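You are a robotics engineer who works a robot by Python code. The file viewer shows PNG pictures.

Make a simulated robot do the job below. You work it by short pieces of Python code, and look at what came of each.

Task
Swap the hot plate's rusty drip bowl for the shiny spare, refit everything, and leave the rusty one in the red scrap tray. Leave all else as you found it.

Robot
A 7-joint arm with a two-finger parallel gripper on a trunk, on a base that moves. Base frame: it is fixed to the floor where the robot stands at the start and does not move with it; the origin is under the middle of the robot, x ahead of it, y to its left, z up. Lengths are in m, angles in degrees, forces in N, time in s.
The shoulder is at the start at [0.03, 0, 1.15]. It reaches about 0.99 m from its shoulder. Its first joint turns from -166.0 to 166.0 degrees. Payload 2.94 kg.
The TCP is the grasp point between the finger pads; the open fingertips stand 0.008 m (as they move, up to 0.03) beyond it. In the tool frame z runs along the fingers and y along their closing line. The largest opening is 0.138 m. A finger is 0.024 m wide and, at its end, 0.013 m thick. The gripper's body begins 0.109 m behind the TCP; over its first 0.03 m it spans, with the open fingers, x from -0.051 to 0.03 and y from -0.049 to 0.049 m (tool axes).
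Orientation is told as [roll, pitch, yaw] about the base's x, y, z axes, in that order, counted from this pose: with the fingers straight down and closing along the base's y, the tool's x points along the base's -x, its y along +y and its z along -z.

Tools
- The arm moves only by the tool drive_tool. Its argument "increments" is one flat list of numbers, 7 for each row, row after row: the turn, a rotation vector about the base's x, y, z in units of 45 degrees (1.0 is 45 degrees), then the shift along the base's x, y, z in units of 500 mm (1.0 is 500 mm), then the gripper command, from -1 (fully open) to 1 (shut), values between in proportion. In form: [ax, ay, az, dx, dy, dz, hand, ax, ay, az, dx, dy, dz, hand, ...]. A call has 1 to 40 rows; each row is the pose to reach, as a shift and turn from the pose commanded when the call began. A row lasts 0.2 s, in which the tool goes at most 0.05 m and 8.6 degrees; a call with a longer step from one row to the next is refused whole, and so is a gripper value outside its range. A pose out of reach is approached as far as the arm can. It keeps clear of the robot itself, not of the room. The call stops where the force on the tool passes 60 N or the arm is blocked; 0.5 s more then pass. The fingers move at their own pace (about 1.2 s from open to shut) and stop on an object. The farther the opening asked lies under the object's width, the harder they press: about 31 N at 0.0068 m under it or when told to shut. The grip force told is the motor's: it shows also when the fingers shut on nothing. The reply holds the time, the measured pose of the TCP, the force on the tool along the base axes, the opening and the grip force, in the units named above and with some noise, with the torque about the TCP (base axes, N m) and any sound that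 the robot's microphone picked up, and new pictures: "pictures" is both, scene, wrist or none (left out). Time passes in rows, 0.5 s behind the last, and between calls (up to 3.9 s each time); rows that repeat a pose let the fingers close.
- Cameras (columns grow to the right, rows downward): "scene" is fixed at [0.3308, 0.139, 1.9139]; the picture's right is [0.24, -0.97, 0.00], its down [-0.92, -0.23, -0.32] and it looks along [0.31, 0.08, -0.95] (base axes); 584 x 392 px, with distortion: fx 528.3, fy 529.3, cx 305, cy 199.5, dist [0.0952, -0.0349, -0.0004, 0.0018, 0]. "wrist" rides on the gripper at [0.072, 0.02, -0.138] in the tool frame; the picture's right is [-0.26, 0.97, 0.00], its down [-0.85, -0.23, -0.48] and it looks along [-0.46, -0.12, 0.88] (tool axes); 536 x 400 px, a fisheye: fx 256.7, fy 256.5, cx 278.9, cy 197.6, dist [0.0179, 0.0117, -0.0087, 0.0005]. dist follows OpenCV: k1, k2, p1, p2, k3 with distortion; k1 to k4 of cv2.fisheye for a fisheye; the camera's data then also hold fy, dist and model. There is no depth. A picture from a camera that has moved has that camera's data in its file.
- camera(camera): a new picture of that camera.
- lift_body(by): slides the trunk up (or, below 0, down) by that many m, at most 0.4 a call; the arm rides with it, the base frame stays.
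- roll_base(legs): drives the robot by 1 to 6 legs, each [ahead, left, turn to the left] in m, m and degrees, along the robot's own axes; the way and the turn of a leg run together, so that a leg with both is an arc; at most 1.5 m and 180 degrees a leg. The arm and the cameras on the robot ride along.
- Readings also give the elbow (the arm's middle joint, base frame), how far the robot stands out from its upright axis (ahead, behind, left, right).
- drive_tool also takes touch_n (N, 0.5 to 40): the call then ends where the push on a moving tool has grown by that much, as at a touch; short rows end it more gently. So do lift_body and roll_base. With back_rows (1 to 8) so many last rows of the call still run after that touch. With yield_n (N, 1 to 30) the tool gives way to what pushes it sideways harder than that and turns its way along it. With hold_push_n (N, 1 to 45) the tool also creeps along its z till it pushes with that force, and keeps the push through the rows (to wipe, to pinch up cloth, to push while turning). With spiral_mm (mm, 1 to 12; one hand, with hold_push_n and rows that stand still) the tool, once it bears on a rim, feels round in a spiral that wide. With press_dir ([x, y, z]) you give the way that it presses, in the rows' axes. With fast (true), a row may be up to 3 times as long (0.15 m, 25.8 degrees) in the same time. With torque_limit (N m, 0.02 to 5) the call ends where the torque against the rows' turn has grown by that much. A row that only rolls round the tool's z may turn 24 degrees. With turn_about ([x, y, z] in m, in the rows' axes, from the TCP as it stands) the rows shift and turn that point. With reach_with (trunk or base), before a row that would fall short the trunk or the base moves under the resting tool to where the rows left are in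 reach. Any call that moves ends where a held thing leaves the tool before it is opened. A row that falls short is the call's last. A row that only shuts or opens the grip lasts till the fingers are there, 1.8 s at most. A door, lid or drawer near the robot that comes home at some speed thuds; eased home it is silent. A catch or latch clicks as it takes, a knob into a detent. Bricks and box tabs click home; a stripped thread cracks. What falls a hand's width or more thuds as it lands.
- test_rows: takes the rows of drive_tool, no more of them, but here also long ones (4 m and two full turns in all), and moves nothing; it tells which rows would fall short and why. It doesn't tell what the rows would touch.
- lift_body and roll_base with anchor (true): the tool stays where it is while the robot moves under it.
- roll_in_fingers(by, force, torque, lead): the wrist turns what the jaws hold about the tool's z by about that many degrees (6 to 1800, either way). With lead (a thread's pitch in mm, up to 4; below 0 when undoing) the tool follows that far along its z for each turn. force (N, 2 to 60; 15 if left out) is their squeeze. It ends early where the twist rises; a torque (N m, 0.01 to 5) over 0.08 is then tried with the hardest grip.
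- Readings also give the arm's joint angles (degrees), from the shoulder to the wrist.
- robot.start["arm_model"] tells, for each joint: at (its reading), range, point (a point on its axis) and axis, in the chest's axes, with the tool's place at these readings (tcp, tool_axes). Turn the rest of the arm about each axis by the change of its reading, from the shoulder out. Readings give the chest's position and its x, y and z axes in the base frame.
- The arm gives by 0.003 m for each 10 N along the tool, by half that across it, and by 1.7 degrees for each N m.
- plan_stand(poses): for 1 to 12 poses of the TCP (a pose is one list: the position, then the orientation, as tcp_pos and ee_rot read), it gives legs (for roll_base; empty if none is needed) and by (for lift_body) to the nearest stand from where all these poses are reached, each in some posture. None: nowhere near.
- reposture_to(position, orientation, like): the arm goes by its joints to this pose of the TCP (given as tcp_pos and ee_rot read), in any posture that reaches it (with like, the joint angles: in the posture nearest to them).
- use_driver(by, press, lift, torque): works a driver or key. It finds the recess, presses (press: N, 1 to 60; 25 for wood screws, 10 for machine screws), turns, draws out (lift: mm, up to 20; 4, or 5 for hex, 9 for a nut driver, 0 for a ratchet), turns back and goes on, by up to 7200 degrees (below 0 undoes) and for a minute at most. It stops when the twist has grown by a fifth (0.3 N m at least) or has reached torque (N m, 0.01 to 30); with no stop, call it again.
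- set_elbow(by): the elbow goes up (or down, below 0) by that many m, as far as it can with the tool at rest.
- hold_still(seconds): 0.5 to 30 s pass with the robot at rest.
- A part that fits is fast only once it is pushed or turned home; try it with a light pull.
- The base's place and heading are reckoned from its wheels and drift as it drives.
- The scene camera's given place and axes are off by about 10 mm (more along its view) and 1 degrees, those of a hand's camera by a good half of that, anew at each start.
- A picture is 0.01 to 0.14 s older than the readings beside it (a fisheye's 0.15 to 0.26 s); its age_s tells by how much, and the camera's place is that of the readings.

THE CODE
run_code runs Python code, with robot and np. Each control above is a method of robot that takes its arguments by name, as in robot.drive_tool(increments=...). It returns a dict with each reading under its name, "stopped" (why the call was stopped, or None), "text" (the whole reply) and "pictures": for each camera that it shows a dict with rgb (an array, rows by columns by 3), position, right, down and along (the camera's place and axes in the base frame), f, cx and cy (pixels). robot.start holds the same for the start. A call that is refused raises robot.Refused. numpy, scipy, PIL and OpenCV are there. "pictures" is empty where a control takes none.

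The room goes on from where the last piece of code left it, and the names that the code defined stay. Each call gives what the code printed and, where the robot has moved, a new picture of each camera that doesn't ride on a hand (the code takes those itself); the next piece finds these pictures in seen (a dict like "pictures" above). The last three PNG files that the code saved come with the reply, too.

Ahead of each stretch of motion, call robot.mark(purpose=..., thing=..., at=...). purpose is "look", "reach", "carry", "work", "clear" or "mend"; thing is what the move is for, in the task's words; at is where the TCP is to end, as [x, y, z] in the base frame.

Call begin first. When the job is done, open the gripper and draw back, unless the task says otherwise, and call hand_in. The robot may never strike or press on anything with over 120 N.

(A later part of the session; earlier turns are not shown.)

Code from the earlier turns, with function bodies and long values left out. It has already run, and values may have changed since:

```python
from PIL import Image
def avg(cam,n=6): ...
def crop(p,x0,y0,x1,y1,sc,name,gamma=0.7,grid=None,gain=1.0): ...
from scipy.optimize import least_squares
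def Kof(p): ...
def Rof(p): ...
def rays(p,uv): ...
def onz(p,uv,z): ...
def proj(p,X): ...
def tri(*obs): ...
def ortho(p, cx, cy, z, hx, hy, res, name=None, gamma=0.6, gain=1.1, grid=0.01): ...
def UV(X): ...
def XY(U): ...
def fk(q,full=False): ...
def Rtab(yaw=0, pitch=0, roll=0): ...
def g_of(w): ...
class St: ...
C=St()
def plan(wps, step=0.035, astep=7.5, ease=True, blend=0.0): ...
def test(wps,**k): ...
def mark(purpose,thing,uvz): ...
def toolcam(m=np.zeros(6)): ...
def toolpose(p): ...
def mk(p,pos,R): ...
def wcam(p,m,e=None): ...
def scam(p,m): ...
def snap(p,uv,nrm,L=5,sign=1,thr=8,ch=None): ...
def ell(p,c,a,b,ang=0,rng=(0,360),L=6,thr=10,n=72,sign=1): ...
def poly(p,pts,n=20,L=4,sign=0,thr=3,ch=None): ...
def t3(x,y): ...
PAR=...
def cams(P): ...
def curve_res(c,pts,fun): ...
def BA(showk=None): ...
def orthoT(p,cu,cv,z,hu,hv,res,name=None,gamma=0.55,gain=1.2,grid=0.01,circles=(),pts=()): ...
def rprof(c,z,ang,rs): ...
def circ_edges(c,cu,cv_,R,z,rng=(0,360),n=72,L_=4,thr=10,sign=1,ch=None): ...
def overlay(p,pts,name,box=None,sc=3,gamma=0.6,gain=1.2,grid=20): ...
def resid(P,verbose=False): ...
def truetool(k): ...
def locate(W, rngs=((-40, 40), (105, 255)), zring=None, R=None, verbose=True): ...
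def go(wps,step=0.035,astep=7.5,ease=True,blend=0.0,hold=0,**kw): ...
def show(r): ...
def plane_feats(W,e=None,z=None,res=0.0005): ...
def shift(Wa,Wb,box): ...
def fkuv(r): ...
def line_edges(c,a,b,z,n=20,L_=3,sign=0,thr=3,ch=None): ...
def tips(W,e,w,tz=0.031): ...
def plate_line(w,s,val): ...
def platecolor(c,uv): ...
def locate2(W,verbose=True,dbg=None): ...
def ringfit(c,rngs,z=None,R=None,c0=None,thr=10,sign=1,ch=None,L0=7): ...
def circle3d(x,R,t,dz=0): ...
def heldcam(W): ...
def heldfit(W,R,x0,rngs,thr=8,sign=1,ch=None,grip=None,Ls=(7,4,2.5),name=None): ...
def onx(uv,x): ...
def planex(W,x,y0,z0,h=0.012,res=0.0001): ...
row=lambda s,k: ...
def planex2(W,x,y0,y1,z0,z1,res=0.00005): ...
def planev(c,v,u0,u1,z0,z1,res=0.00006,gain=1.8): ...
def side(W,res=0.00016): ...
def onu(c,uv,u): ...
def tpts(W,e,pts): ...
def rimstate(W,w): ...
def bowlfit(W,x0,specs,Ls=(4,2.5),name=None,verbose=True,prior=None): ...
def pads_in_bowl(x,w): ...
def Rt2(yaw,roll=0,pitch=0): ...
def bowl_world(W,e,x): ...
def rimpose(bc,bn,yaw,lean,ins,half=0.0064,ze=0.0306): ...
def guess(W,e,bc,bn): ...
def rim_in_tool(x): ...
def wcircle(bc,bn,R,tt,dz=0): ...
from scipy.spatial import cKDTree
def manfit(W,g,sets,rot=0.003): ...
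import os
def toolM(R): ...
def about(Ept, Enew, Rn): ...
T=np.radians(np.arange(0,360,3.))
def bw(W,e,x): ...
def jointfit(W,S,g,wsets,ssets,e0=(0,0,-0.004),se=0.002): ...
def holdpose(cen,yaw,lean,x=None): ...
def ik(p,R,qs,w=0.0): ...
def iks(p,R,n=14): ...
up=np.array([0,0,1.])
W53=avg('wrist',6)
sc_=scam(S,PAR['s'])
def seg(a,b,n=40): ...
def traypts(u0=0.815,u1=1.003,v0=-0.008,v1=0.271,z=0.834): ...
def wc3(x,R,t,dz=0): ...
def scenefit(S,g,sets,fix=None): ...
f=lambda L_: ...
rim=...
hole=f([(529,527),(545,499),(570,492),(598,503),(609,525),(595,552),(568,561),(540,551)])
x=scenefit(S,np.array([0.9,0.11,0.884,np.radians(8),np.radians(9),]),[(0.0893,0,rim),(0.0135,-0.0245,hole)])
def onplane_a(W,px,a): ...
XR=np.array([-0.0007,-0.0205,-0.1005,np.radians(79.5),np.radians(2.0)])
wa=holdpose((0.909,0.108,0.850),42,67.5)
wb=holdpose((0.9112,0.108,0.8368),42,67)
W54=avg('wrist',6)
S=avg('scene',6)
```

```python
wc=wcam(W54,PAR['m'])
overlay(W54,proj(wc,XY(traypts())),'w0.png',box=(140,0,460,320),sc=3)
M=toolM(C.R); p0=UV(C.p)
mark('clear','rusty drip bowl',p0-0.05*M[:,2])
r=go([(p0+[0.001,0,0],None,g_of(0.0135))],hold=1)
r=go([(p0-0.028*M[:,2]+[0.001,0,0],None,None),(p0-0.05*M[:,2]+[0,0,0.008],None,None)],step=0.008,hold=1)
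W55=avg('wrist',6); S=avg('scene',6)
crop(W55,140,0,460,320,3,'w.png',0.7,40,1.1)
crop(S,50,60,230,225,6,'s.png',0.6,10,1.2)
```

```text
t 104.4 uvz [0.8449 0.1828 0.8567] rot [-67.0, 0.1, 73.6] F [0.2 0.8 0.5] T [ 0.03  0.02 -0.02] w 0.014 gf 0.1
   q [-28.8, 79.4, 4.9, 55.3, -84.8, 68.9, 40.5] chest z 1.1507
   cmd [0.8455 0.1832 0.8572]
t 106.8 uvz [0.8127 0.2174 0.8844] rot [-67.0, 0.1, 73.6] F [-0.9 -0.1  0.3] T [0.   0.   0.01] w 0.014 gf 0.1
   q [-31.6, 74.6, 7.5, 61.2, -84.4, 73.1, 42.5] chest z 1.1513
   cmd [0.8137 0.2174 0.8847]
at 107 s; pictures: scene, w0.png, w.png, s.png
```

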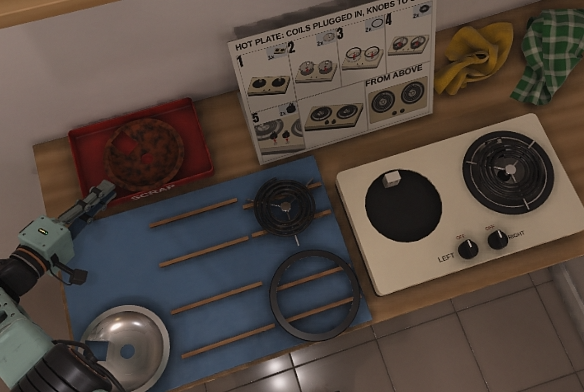

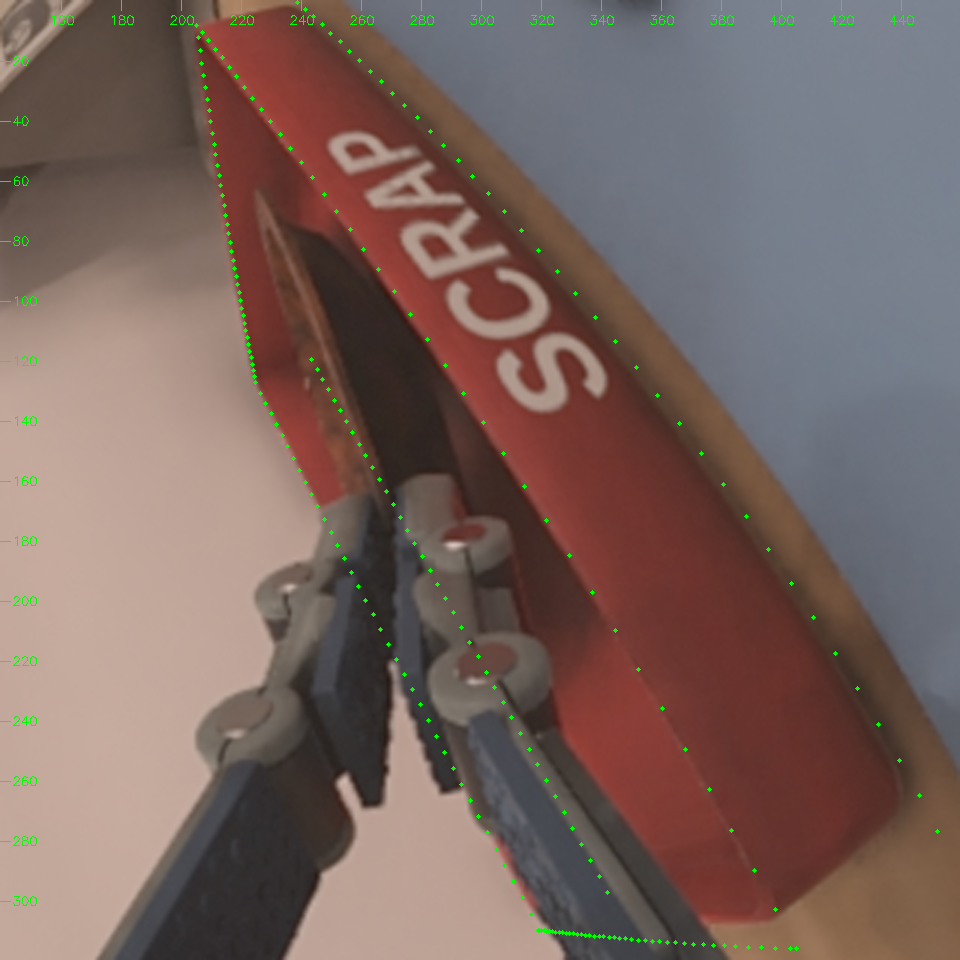

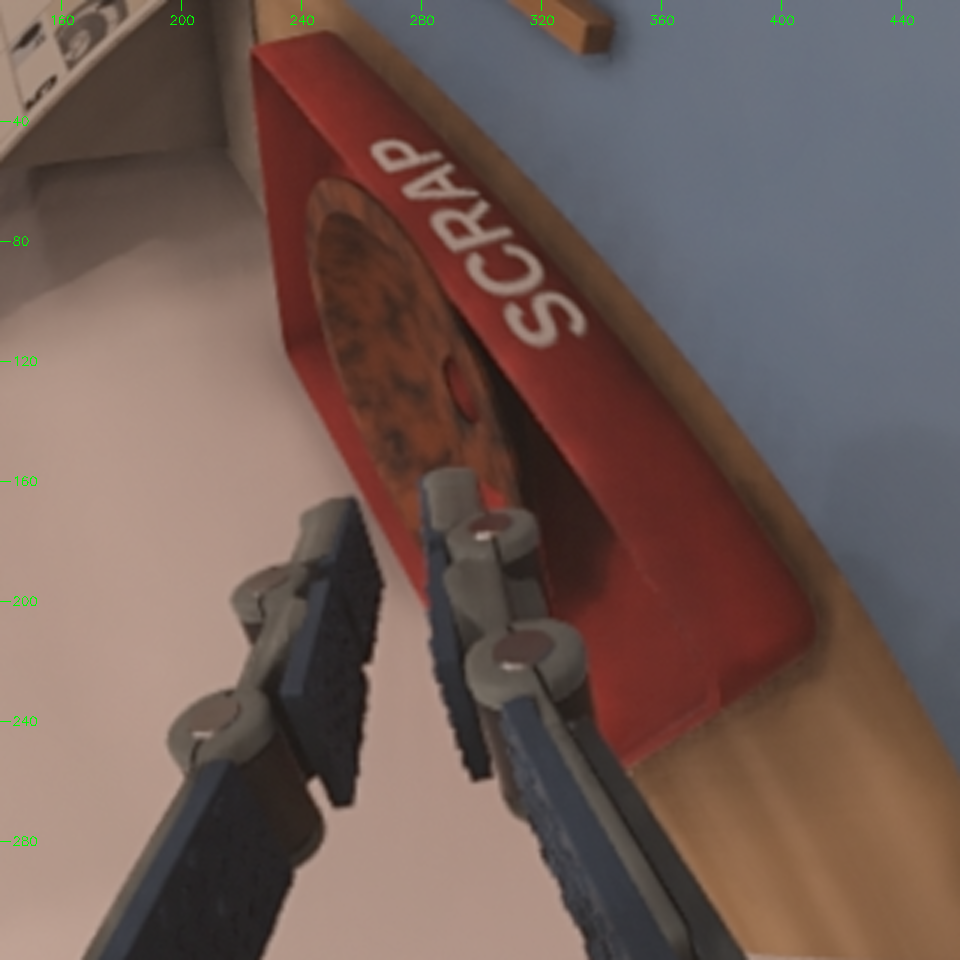

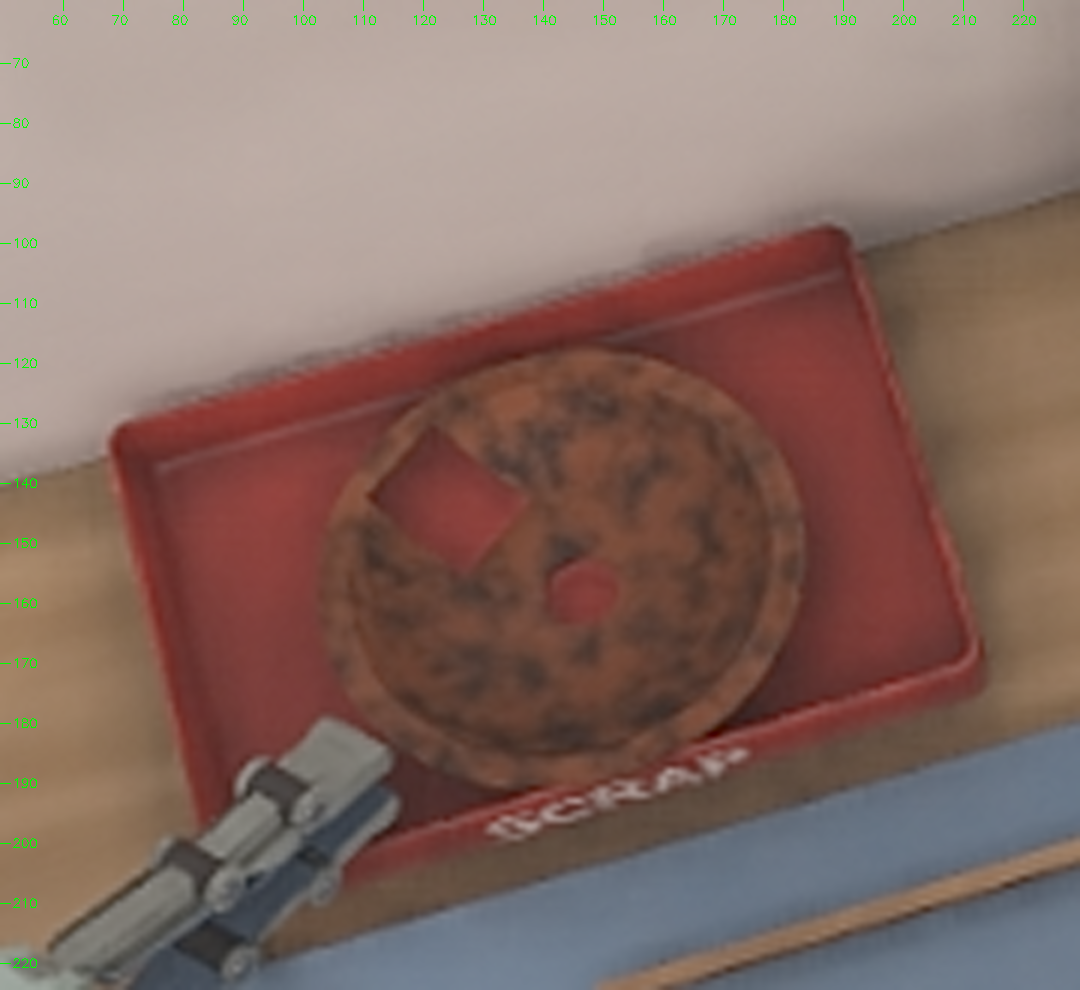

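```python
rim=f([(321,578),(338,500),(385,425),(460,372),(540,349),(620,350),(700,378),(765,432),(802,510),(798,600),(765,675),(715,730),(470,782),(410,755),(345,685)])
hole=f([(545,592),(558,568),(585,559),(612,568),(623,592),(610,617),(582,626),(555,616)])
x=scenefit(S,np.array([0.9,0.12,0.827,0,0]),[(0.0893,0,rim),(0.0135,-0.0245,hole)])
x=scenefit(S,np.array([0.9,0.12,0.827,0,0]),[(0.0893,0,rim),(0.0135,-0.0245,hole)],fix={2:0.0005})
def wristfit(W,g,sets,fix=None,e=None):
    c=wcam(W,PAR['m'],e); TT=np.radians(np.arange(0,360,0.1)); fix=fix or {}
    def res(d):
        o=[np.array([d[k]/s for k,s in fix.items()]+[0])]
        for R,dz,q in sets: o.append(cKDTree(proj(c,wc3(g+d,R,TT,dz))).query(np.array(q,float))[0])
        return np.concatenate(o)
    s=least_squares(res,np.full(5,0.001),x_scale=[.001,.001,.001,.01,.01]); print(s.fun.round(1)); x=g+s.x; print(x[:3],np.degrees(x[3:])); return x
wc=wcam(W55,PAR['m'])
overlay(W55,np.vstack([proj(wc,wc3(x*[1,1,1,0,0],0.0893,T)),proj(wc,wc3(x*[1,1,1,0,0],0.0135,T[::6],-0.0245))]),'w.png',box=(220,40,340,190),sc=7)
crop(S,60,290,200,392,7,'s.png',0.7,10,1.0)
orthoT(scam(S,PAR['s']),0.505,0.26,0.828,0.11,0.11,0.00025,'s2.png',gamma=0.8,gain=1.0,grid=0.02,circles=[(0.505,0.26,0.0893)])
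```

```text
[0.  0.4 0.  0.7 0.6 0.2 0.1 0.3 0.  0.1 0.3 0.3 0.2 0.2 0.1 0.2 0.3 0.  0.3 0.1 0.7 0.8 0.4 0.3]
[0.9045 0.1282 0.8232] [-0.9645  0.0602]
[-0.   0.   0.5  0.   0.7  0.6  0.2  0.1  0.4  0.2  0.   0.3  0.2  0.2  0.2  0.2  0.4  0.3  0.1  0.3  0.   0.7  0.8  0.4  0.3]
[0.9028 0.1276 0.827 ] [-1.0407  0.5502]
at 107 s; pictures: w.png, s.png, s2.png
```

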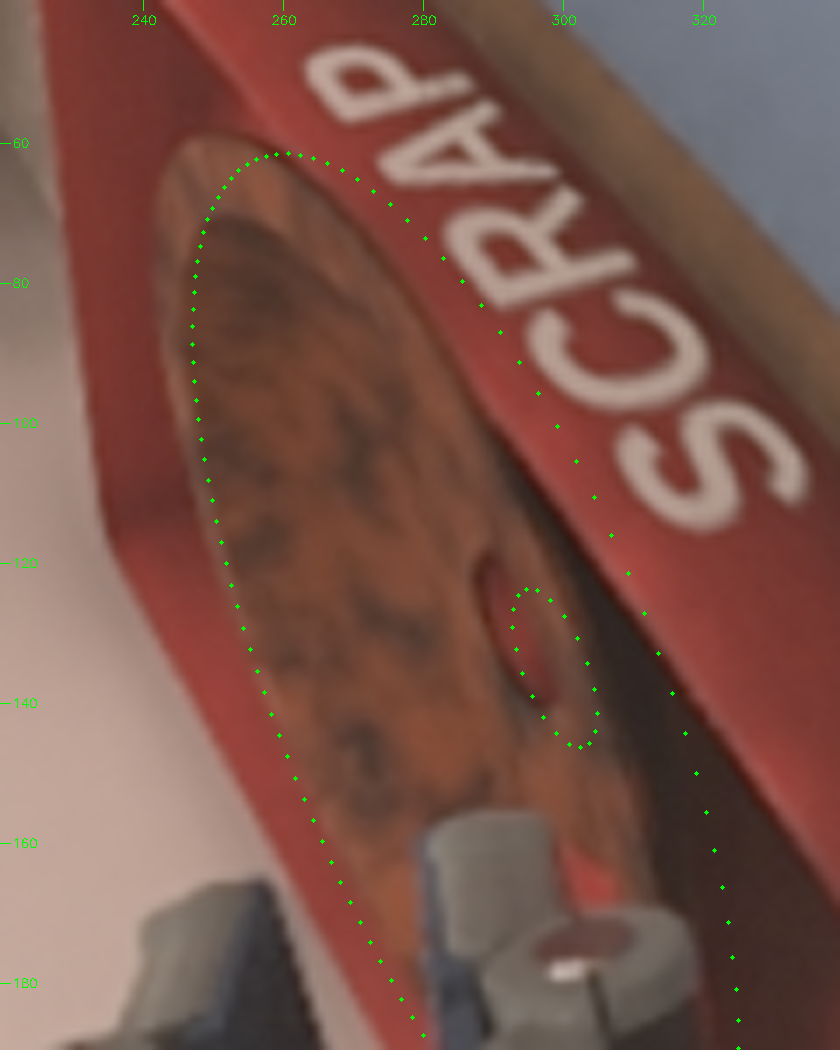

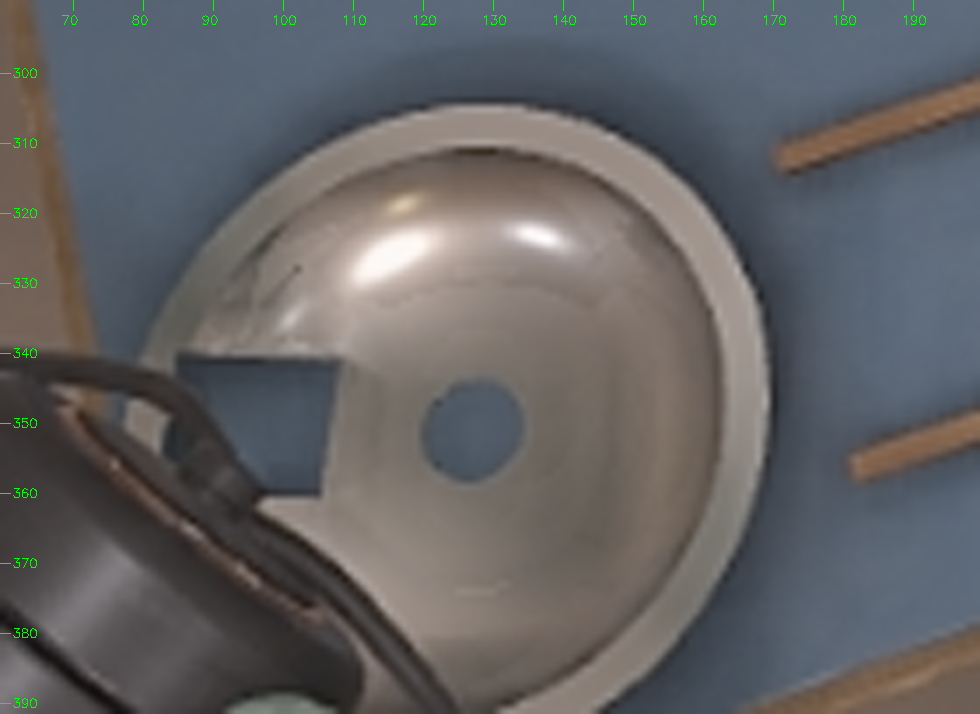

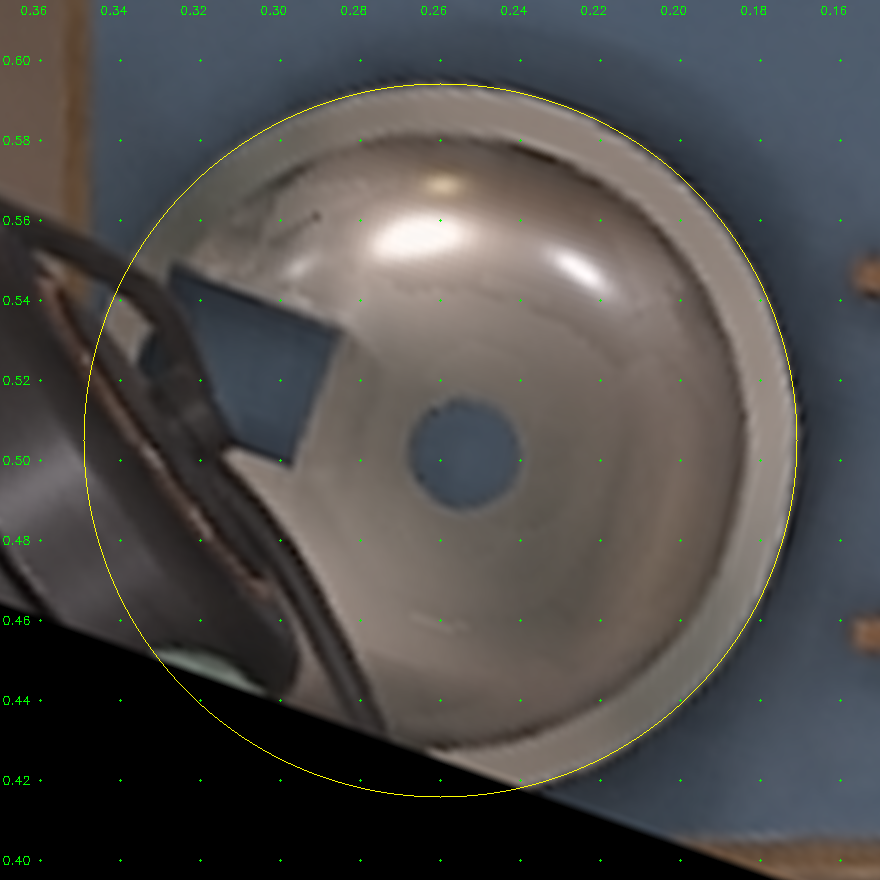

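```python
fw=lambda L_:[(220+a/7-.5,40+b/7-.5) for a,b in L_]
x=wristfit(W55,np.array([0.903,0.12,0.827,0,0]),[(0.0893,0,fw([(155,230),(165,165),(205,133),(260,143),(330,200),(400,285),(480,410),(560,560),(620,710),(655,880),(165,370),(205,530),(270,710),(335,860),(385,960)]))],fix={3:0.002,4:0.002})
SP=np.array([0.505,0.256,0.828])
pg,Rg,Mg=rimpose(SP,up,70.5,75,0.016,half=0.003); print(pg)
hd=Mg[:,2]*[1,1,0]; hd/=np.linalg.norm(hd)
pre=pg-0.022*hd+[0,0,0.06]
wps=[((0.70,0.245,0.915),Rt2(50,-69),None),(pre,Rg,g_of(0.013))]
test(wps+[(pg-0.03*Mg[:,2],None,None),(pg,None,None)])
mark('reach','shiny spare drip bowl',pg)
r=go(wps,step=0.035,blend=0.05,hold=2)
W56=avg('wrist',6); S=avg('scene',6)
wc=wcam(W56,PAR['m'])
overlay(W56,proj(wc,wc3(np.r_[SP,0,0],0.0893,T)),'w.png',sc=2,gamma=0.8,gain=1.0)
```

```text
[-0.7  1.3  0.   1.1  2.4  1.1  0.9  2.1  2.1  1.4  0.4  1.9  2.   0.1  1.2  2.   1.7  1. ]
[0.9144 0.1052 0.8249] [-0.0783  0.1534]
[0.4083 0.2903 0.8336]
17 every row is in reach
t 110.2 uvz [0.3872 0.2966 0.893 ] rot [-75.0, -0.2, 101.9] F [-0.4 -0.5 -0.2] T [ 0.02 -0.03 -0.01] w 0.014 gf 0.0
   q [-69.0, 60.9, 20.5, 124.4, -81.3, 92.2, 96.5] chest z 1.1501
   >> mean force: [-0.35, -0.3, 0.2]
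   cmd [0.3875 0.2976 0.8936]
at 110 s; pictures: scene, w.png
```

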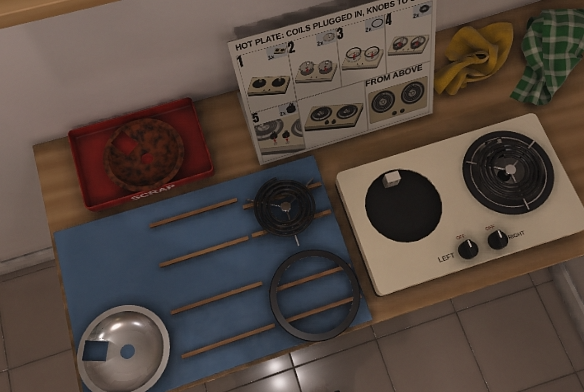

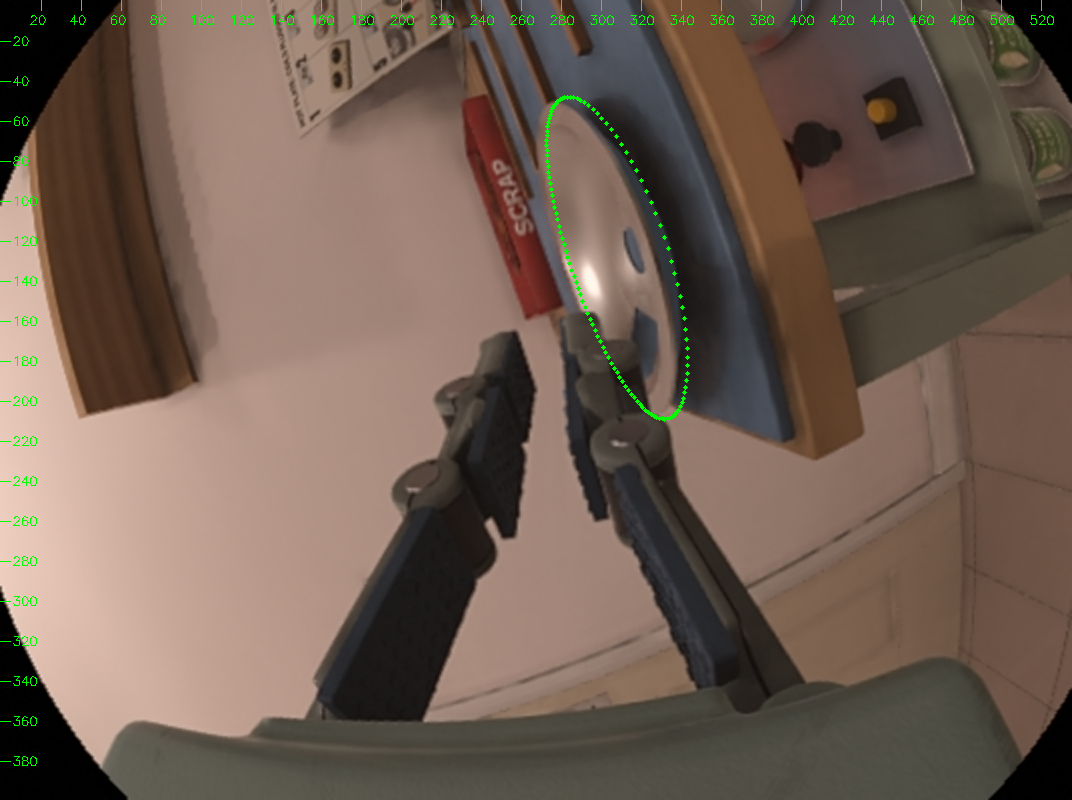

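```python
W56=avg('wrist',12)
crop(W56,255,35,365,220,6,'w.png',0.9,10,1.25)
orthoT(scam(S,PAR['s']),0.505,0.26,0.828,0.11,0.11,0.00025,'s2.png',gamma=0.8,gain=1.0,grid=0.02,circles=[(0.505,0.26,0.0893)])
print(PAR['m'],PAR['s'])
```

```text
[-0.0047  0.0036  0.0068  0.0044 -0.0022  0.0005] [ 0.006   0.0013  0.0189 -0.0151  0.0135 -0.0154]
at 110 s; pictures: w.png, s2.png
```

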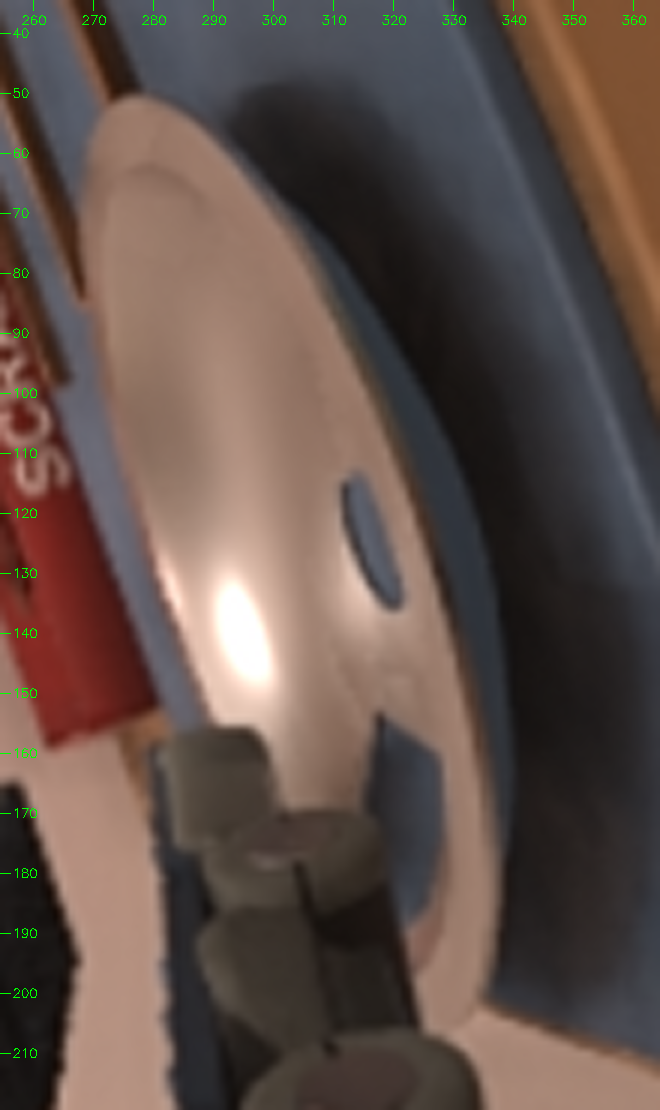

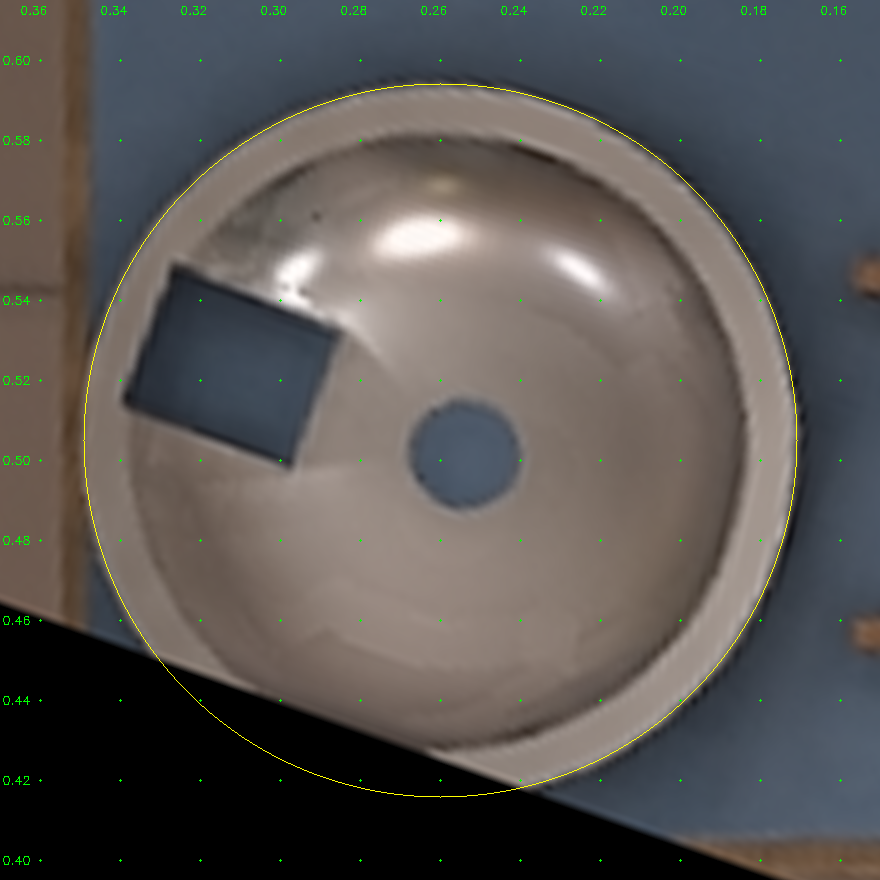

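```python
fw=lambda L_:[(255+a/6-.5,35+b/6-.5) for a,b in L_]
rimw=fw([(79,230),(86,150),(105,108),(135,95),(175,106),(220,145),(270,208),(320,295),(370,400),(415,515),(455,645),(485,780),(499,890),(494,975),(475,1022),(448,1036),(92,345),(118,455),(150,565),(185,670),(205,720)])
rimw=np.array(rimw)
# refine on the edge
def refine(W,x,R,rngs,L=2.5,sign=-1,thr=3,ch=(1,0,0),dz=0,cam=None):
    c=cam or wcam(W,PAR['m']); t=np.radians(np.concatenate([np.arange(a,b,4.) for a,b in rngs])); uv=proj(c,wc3(x,R,t,dz)); tg=proj(c,wc3(x,R,t+0.001,dz))-uv; nr=np.c_[tg[:,1],-tg[:,0]]; nr/=np.linalg.norm(nr,axis=1)[:,None]
    nr*=np.sign(((proj(c,wc3(x,R+.001,t,dz))-uv)*nr).sum(1))[:,None]
    return snap(c,uv,nr,L,sign,thr,ch)
x=wristfit(W56,np.r_[SP,0,0],[(0.0893,0,rimw)],fix={3:0.002,4:0.002})
x2=wristfit(W56,np.r_[SP,0,0],[(0.0893,0,rimw)])
q=refine(W56,x,0.0893,[(80,360)]); print(len(q))
x3=wristfit(W56,np.r_[SP,0,0],[(0.0893,0,q)],fix={3:0.002,4:0.002})
x4=wristfit(W56,np.r_[SP,0,0],[(0.0893,0,q)])
wc=wcam(W56,PAR['m'])
overlay(W56,np.vstack([proj(wc,wc3(x3,0.0893,T)),proj(wc,wc3(x3,0.0776,T)),proj(wc,wc3(x3,0.014,T[::6],-0.0235))]),'w.png',box=(255,35,365,220),sc=6,gamma=0.9,gain=1.25)
```

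```text
[-0.8 -0.   0.   0.6  0.5  0.4  0.2  0.2  0.4  0.3  0.6  0.6  0.3  0.1  0.7  1.4  1.4  0.5  1.8  0.4  0.1  0.3  0.2  0.3]
[0.5076 0.2554 0.8334] [-0.086  -0.0039]
[0.  0.1 0.3 0.2 0.  0.5 0.3 0.2 0.3 0.5 0.5 0.5 0.1 0.6 0.7 0.4 0.7 0.  0.1 0.  0.5 0.5]
[0.5095 0.2545 0.8324] [-1.0728  0.0817]
63
[-1.7  0.6  0.   1.1  1.   0.8  0.6  0.   0.7  1.3  1.1  1.4  1.6  1.2  0.4  0.4  0.4  0.5  0.3  0.5  0.6  0.4  0.5  0.4  0.6  0.4  0.2  1.6  0.2  0.4  0.2  0.2  0.3  0.5  0.5  0.5  0.3  0.   0.2
  0.1  0.1  0.5  0.5  0.5  0.3  0.   0.   1.5  0.9  0.8  0.5  0.3  1.   1.2  1.3  0.2  0.3  0.2  0.4  0.3  0.2  0.9  0.9  0.8  0.8  1. ]
[0.5097 0.2549 0.8325] [-0.1938  0.0667]
[0.  0.2 0.2 0.3 0.7 0.6 0.1 0.6 0.5 0.8 1.  0.7 0.8 0.8 0.7 0.7 0.4 0.5 0.5 0.3 0.3 0.1 0.2 0.1 0.2 2.1 0.3 0.2 0.4 0.3 0.2 0.1 0.2 0.3 0.2 0.1 0.  0.3 0.4 0.1 0.1 0.  0.2 0.4 0.4 1.1 0.6 0.5 0.3
 0.2 0.9 1.2 1.2 0.1 0.5 0.5 0.7 0.7 0.2 0.5 0.4 0.2 0.2 0.3]
[0.5098 0.2547 0.832 ] [-0.8466  0.44  ]
at 110 s; pictures: w.png
```

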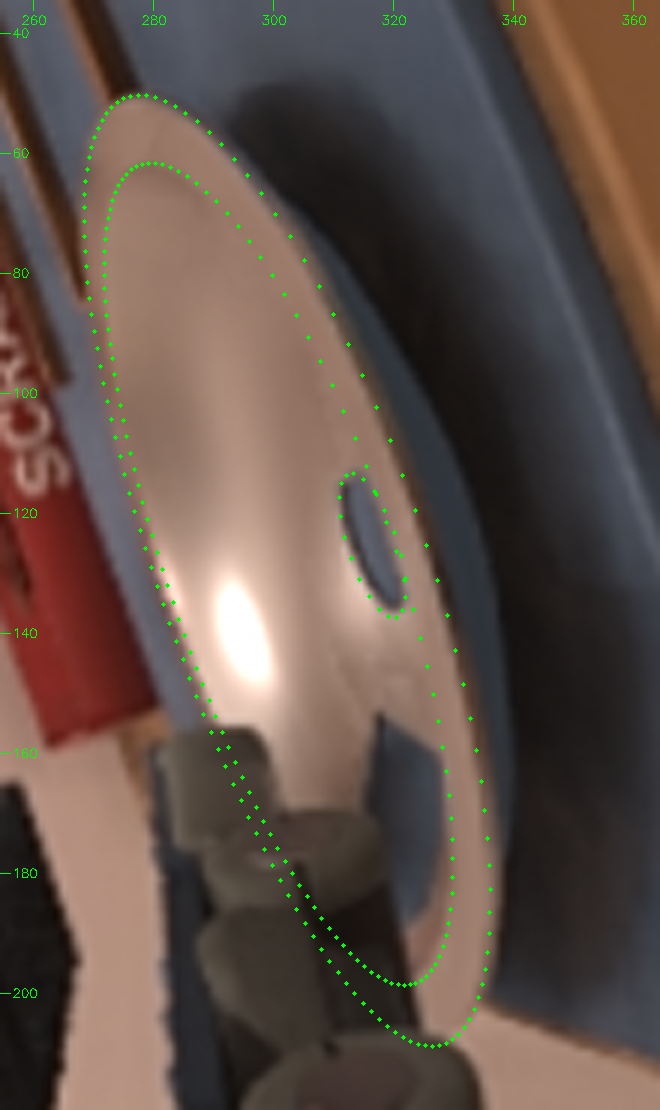

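```python
SP=np.array([0.5095,0.2547,0.8323])
pg,Rg,Mg=rimpose(SP,up,69.7,76,0.016,half=0.0015); pg=pg+[0.0003,0.001,0.0006]; print(pg)
r=go([(pg-0.027*Mg[:,2]+[0,0,0.004],Rg,None),(pg-0.021*Mg[:,2],None,None),(pg-0.005*Mg[:,2],None,None)],step=0.014,hold=2)
W57=avg('wrist',8)
wc=wcam(W57,PAR['m'])
overlay(W57,proj(wc,wc3(np.r_[SP,0,0],0.0893,T)),'a.png',box=(200,40,330,280),sc=4,gamma=0.8,gain=1.25)
b=crop(W57,200,40,330,280,4,'b.png',0.8,20,1.25)
Image.fromarray(np.hstack([np.array(Image.open('a.png')),b])).save('w.png'); os.remove('a.png'); os.remove('b.png')
```

```text
[0.4131 0.2915 0.8368]
t 112.1 uvz [0.41   0.2927 0.8369] rot [-75.9, -0.1, 101.0] F [0.6 0.2 0.7] T [0.04 0.   0.03] w 0.014 gf 0.1
   q [-68.3, 70.2, 16.7, 118.0, -85.5, 90.9, 98.7] chest z 1.1502
   >> mean force: [0.24, 0.03, -0.18]
   cmd [0.4086 0.2932 0.838 ]
at 112 s; pictures: scene, w.png
```

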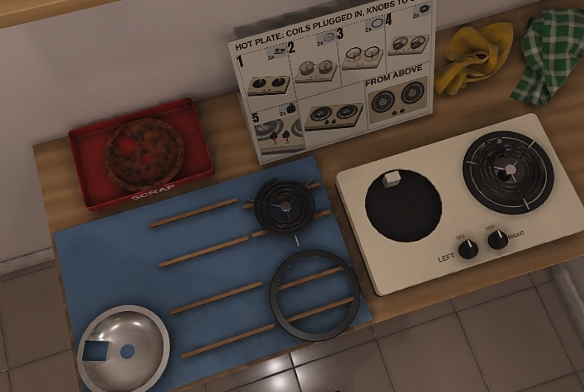

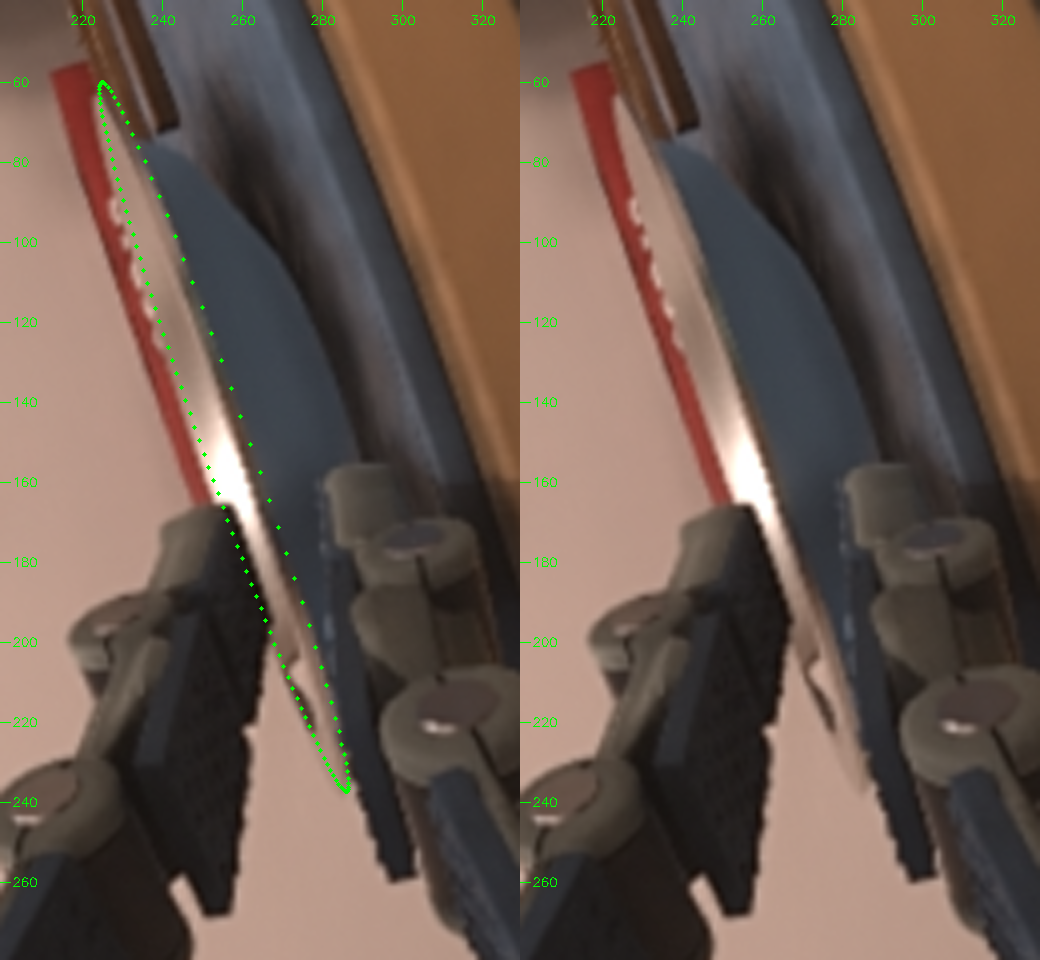

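```python
fw=lambda L_:[(200+(a-520)/4-.5,40+b/4-.5) for a,b in L_]
r57=fw([(617,91),(615,110),(634,185),(665,295),(700,410),(728,495),(640,122),(668,185),(700,265),(735,380),(772,505),(808,610),(845,715),(866,780),(864,792),(835,750),(800,680)])
def multifit(Ws,pts,g):
    cs=[wcam(W,PAR['m']) for W in Ws]; TT=np.radians(np.arange(0,360,0.1))
    def res(d):
        x=g+d[:5]; o=[d[3:5]/0.01]
        for c,q in zip(cs,pts): o.append(cKDTree(proj(c,wc3(x,0.0893+d[5],TT))).query(np.array(q,float))[0])
        return np.concatenate(o)
    s=least_squares(res,np.full(6,0.0005),x_scale=[.001,.001,.001,.01,.01,.001]); print(s.fun.round(1)); x=g+s.x[:5]; print(x[:3],np.degrees(x[3:]),0.0893+s.x[5]); return x,0.0893+s.x[5]
x,Rb_=multifit([W56,W57],[rimw,r57],np.r_[SP,0,0])
t,Rt=bw(W57,np.zeros(6),None)
E=wc3(x,Rb_,np.radians([159.7]),-0.001)[0]; print('E in hand',Rt.T@(E-t),'centre',Rt.T@(XY(x[:3])-t))
print('pads',onplane_a(W57,[(258,166),(278.5,159)],-0.012))
crop(W57,230,130,320,250,9,'w.png',0.7,10,1.25)
```

```text
[-0.3 -0.1  0.5  0.5  0.4  0.1  0.1  0.3  0.3  0.6  0.6  0.4  0.1  0.6  1.3  1.4  0.5  1.7  0.3  0.2  0.3  0.2  0.3  0.5  0.5  0.7  0.2  0.5  1.   1.   1.2  1.4  0.3  1.8  1.5  0.2  1.   0.1  0.4
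  0.7]
[0.5033 0.2557 0.8345] [-0.1556 -0.066 ] 0.08775760607275017
E in hand [-0.0013  0.0002 -0.0149] centre [-0.0014 -0.0222 -0.0997]
pads [[-0.012  -0.0067 -0.0249]
 [-0.012   0.0072 -0.0282]]
at 112 s; pictures: w.png
```

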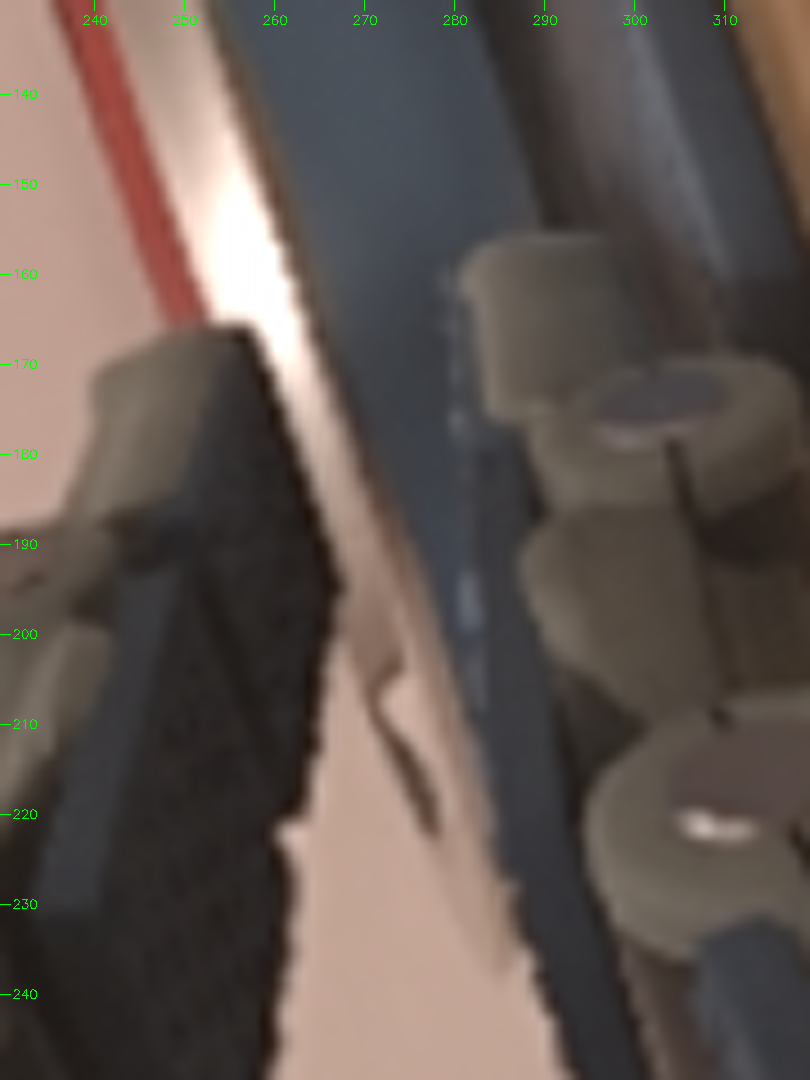

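```python
hd=Mg[:,2]*[1,1,0]; hd/=np.linalg.norm(hd)
p=UV(C.p)+0.005*hd
r=go([(p,None,None)],step=0.005)
r=go([(p+0.001*hd,None,1.0)],hold=3)
W58=avg('wrist',6)
if r['width']>0.0035 and r['grasp_force']>20:
    mark('carry','shiny spare drip bowl',[0.602,-0.268,0.895])
    r=go([(p+[0.003,-0.001,0.03],Rt2(69.7,-77),None),(p+[0.02,-0.015,0.08],Rt2(66,-78),None)],step=0.018,hold=2)
W59=avg('wrist',6)
a=crop(W58,200,40,330,280,4,'a.png',0.8,20,1.25); b=crop(W59,200,40,330,280,4,'b.png',0.8,20,1.25)
Image.fromarray(np.hstack([a,b])).save('w.png'); os.remove('a.png'); os.remove('b.png')
```

```text
t 112.7 uvz [0.4141 0.2909 0.836 ] rot [-76.0, -0.1, 101.1] F [ 0.9  0.6 -0.2] T [-0.02 -0.03 -0.04] w 0.014 gf 0.0
   q [-67.9, 70.0, 16.2, 118.3, -86.1, 90.6, 98.7] chest z 1.1502
   cmd [0.4132 0.2914 0.838 ]
t 113.6 uvz [0.4142 0.2907 0.8364] rot [-76.1, -0.1, 101.3] F [-0.2 -0.3  2. ] T [-0.07 -0.07  0.02] w 0.0049 gf 29.5
   q [-68.0, 70.1, 16.1, 118.2, -86.1, 90.7, 98.5] chest z 1.1503
   >> mean force: [0.41, 0.09, 1.15]
   cmd [0.4142 0.2911 0.838 ]
t 115.3 uvz [0.4326 0.2761 0.9166] rot [-78.0, -0.2, 97.4] F [ 0.1  0.7 -0.6] T [0.05 0.05 0.04] w 0.0048 gf 29.7
   q [-64.0, 58.1, 17.3, 124.7, -82.6, 92.3, 93.7] chest z 1.15
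   >> mean force: [0.25, -0.04, -0.83]
   cmd [0.4332 0.2764 0.918 ]
at 115 s; pictures: scene, w.png
```

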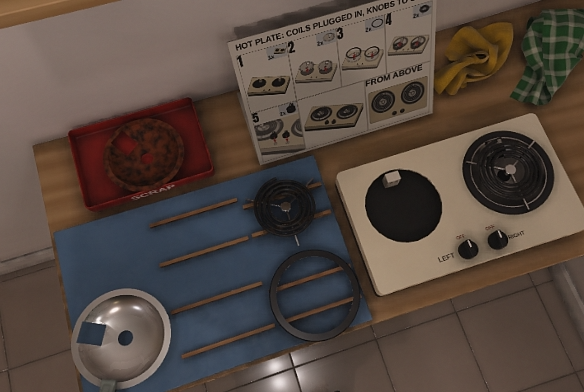

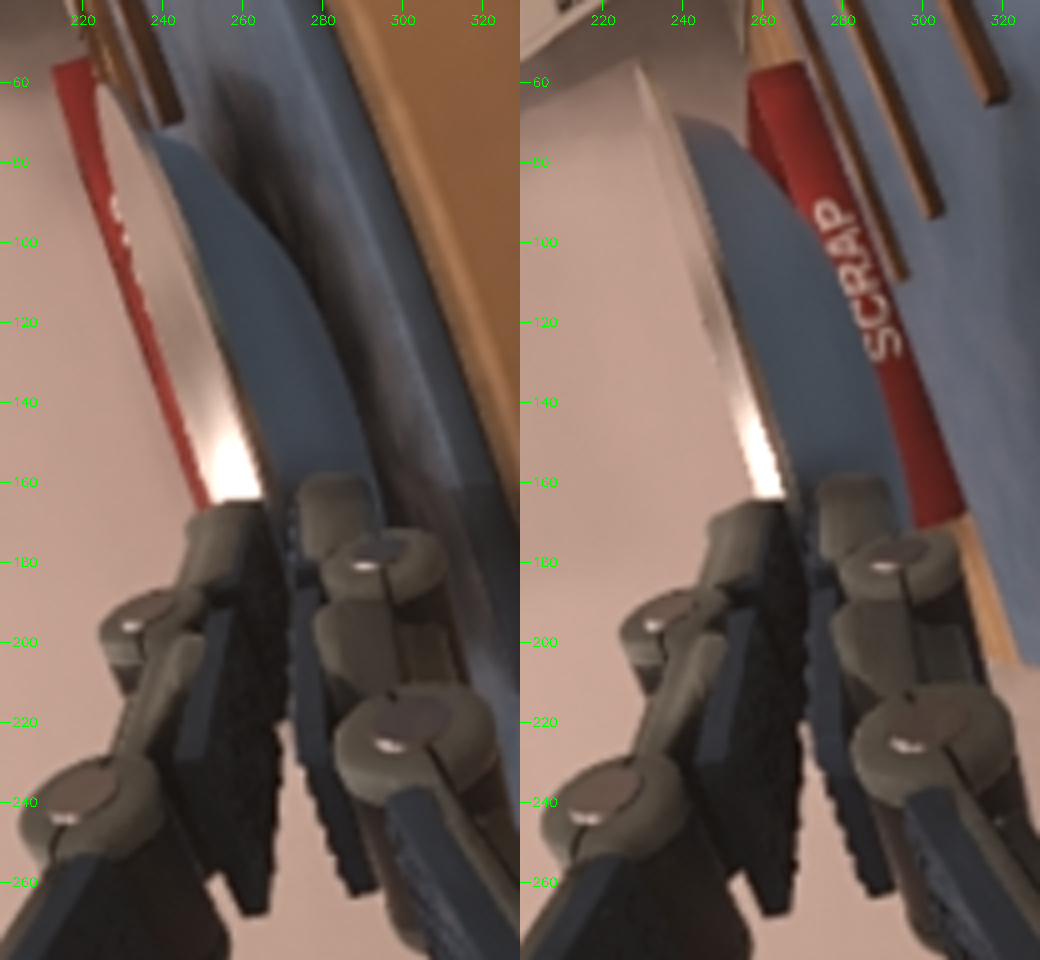

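```python
S=avg('scene',8); sc_=scam(S,PAR['s'])
XS=np.array([-0.005,-0.016,-0.1005,np.radians(82),0.])
c,n=bowl_world(W59,np.zeros(6),XS)
def autoscene(S,g,rngs,ch=(1,0,0),sign=-1,fix=None,R=0.0888,thr=3):
    x=np.array(g,float); sc_=scam(S,PAR['s'])
    for L_ in (5,2.5):
        q=refine(None,x,R,rngs,L_,sign,thr,ch,cam=sc_); x=np.r_[x[:2],g[2:]]
        c=sc_; TT=np.radians(np.arange(0,360,0.1))
        def res(d):
            return np.r_[[d[k]/s for k,s in (fix or {}).items()],cKDTree(proj(c,wc3(x+d,R,TT))).query(q)[0]/0.3]
        s=least_squares(res,np.r_[0.0005,0.0005,0,0,0],x_scale=[.001,.001,.001,.01,.01],loss='soft_l1'); x=x+s.x
    print('scene fit',x[:3],np.degrees(x[3:]).round(2),len(q),np.median(np.abs(s.fun)).round(2)); return x
x=autoscene(S,np.r_[c+[0,0.004,-0.004],-n[1],n[0]],[(-150,50)],fix={2:0.0002,3:0.01,4:0.01})
orthoT(sc_,x[0],x[1],x[2],0.11,0.11,0.00025,'s2.png',gamma=0.8,gain=1.0,grid=0.02,circles=[(x[0],x[1],0.0888)])
```

```text
bowl centre [0.5219 0.2292 0.9109] dz 0.0448 slope up along u,v (deg) [-3.55  1.8 ]
scene fit [0.5198 0.2361 0.9069] [ 1.9  -0.47] 50 0.24
at 115 s; pictures: s2.png
```

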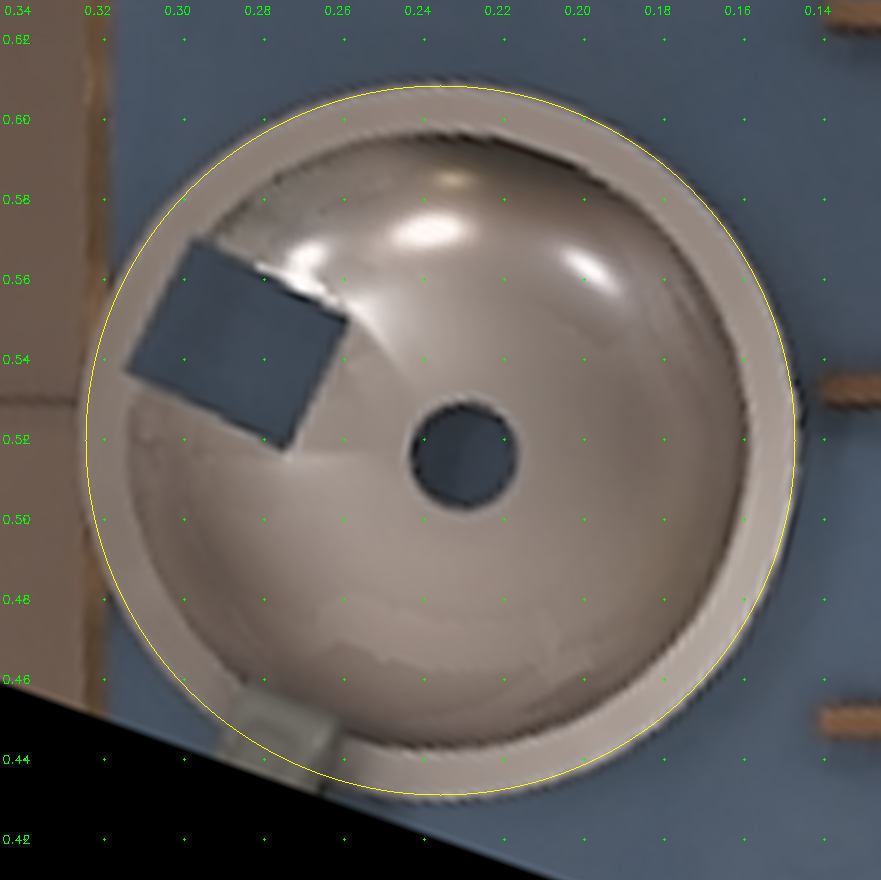

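```python
XS=np.array([-0.004,-0.018,-0.1005,np.radians(81),0.])
w1=holdpose((0.58,0.02,0.945),42,79,XS); w2=holdpose((0.6005,-0.30,0.945),6,77,XS); w3=holdpose((0.6012,-0.3675,0.915),1.35,75,XS)
wps=[(*w1,None),(*w2,None),(*w3,None)]
test(wps)
r=go(wps,step=0.032,blend=0.04,hold=2)
W60=avg('wrist',8); S=avg('scene',10)
crop(W60,160,20,420,280,4,'w.png',0.8,20,1.1)
crop(S,340,135,470,260,8,'s.png',0.8,10,1.1)
```

```text
18 every row is in reach
t 119.8 uvz [ 0.6028 -0.2677  0.9217] rot [-75.0, -0.2, 32.9] F [-0.2 -0.9 -0.8] T [ 0.1   0.02 -0.01] w 0.0048 gf 29.0
   q [-5.9, 58.7, -13.9, 104.7, -84.5, 63.5, 71.4] chest z 1.1513
   >> mean force: [-0.07, -0.22, -0.32]
   cmd [ 0.6028 -0.2657  0.9236]
at 120 s; pictures: scene, w.png, s.png
```

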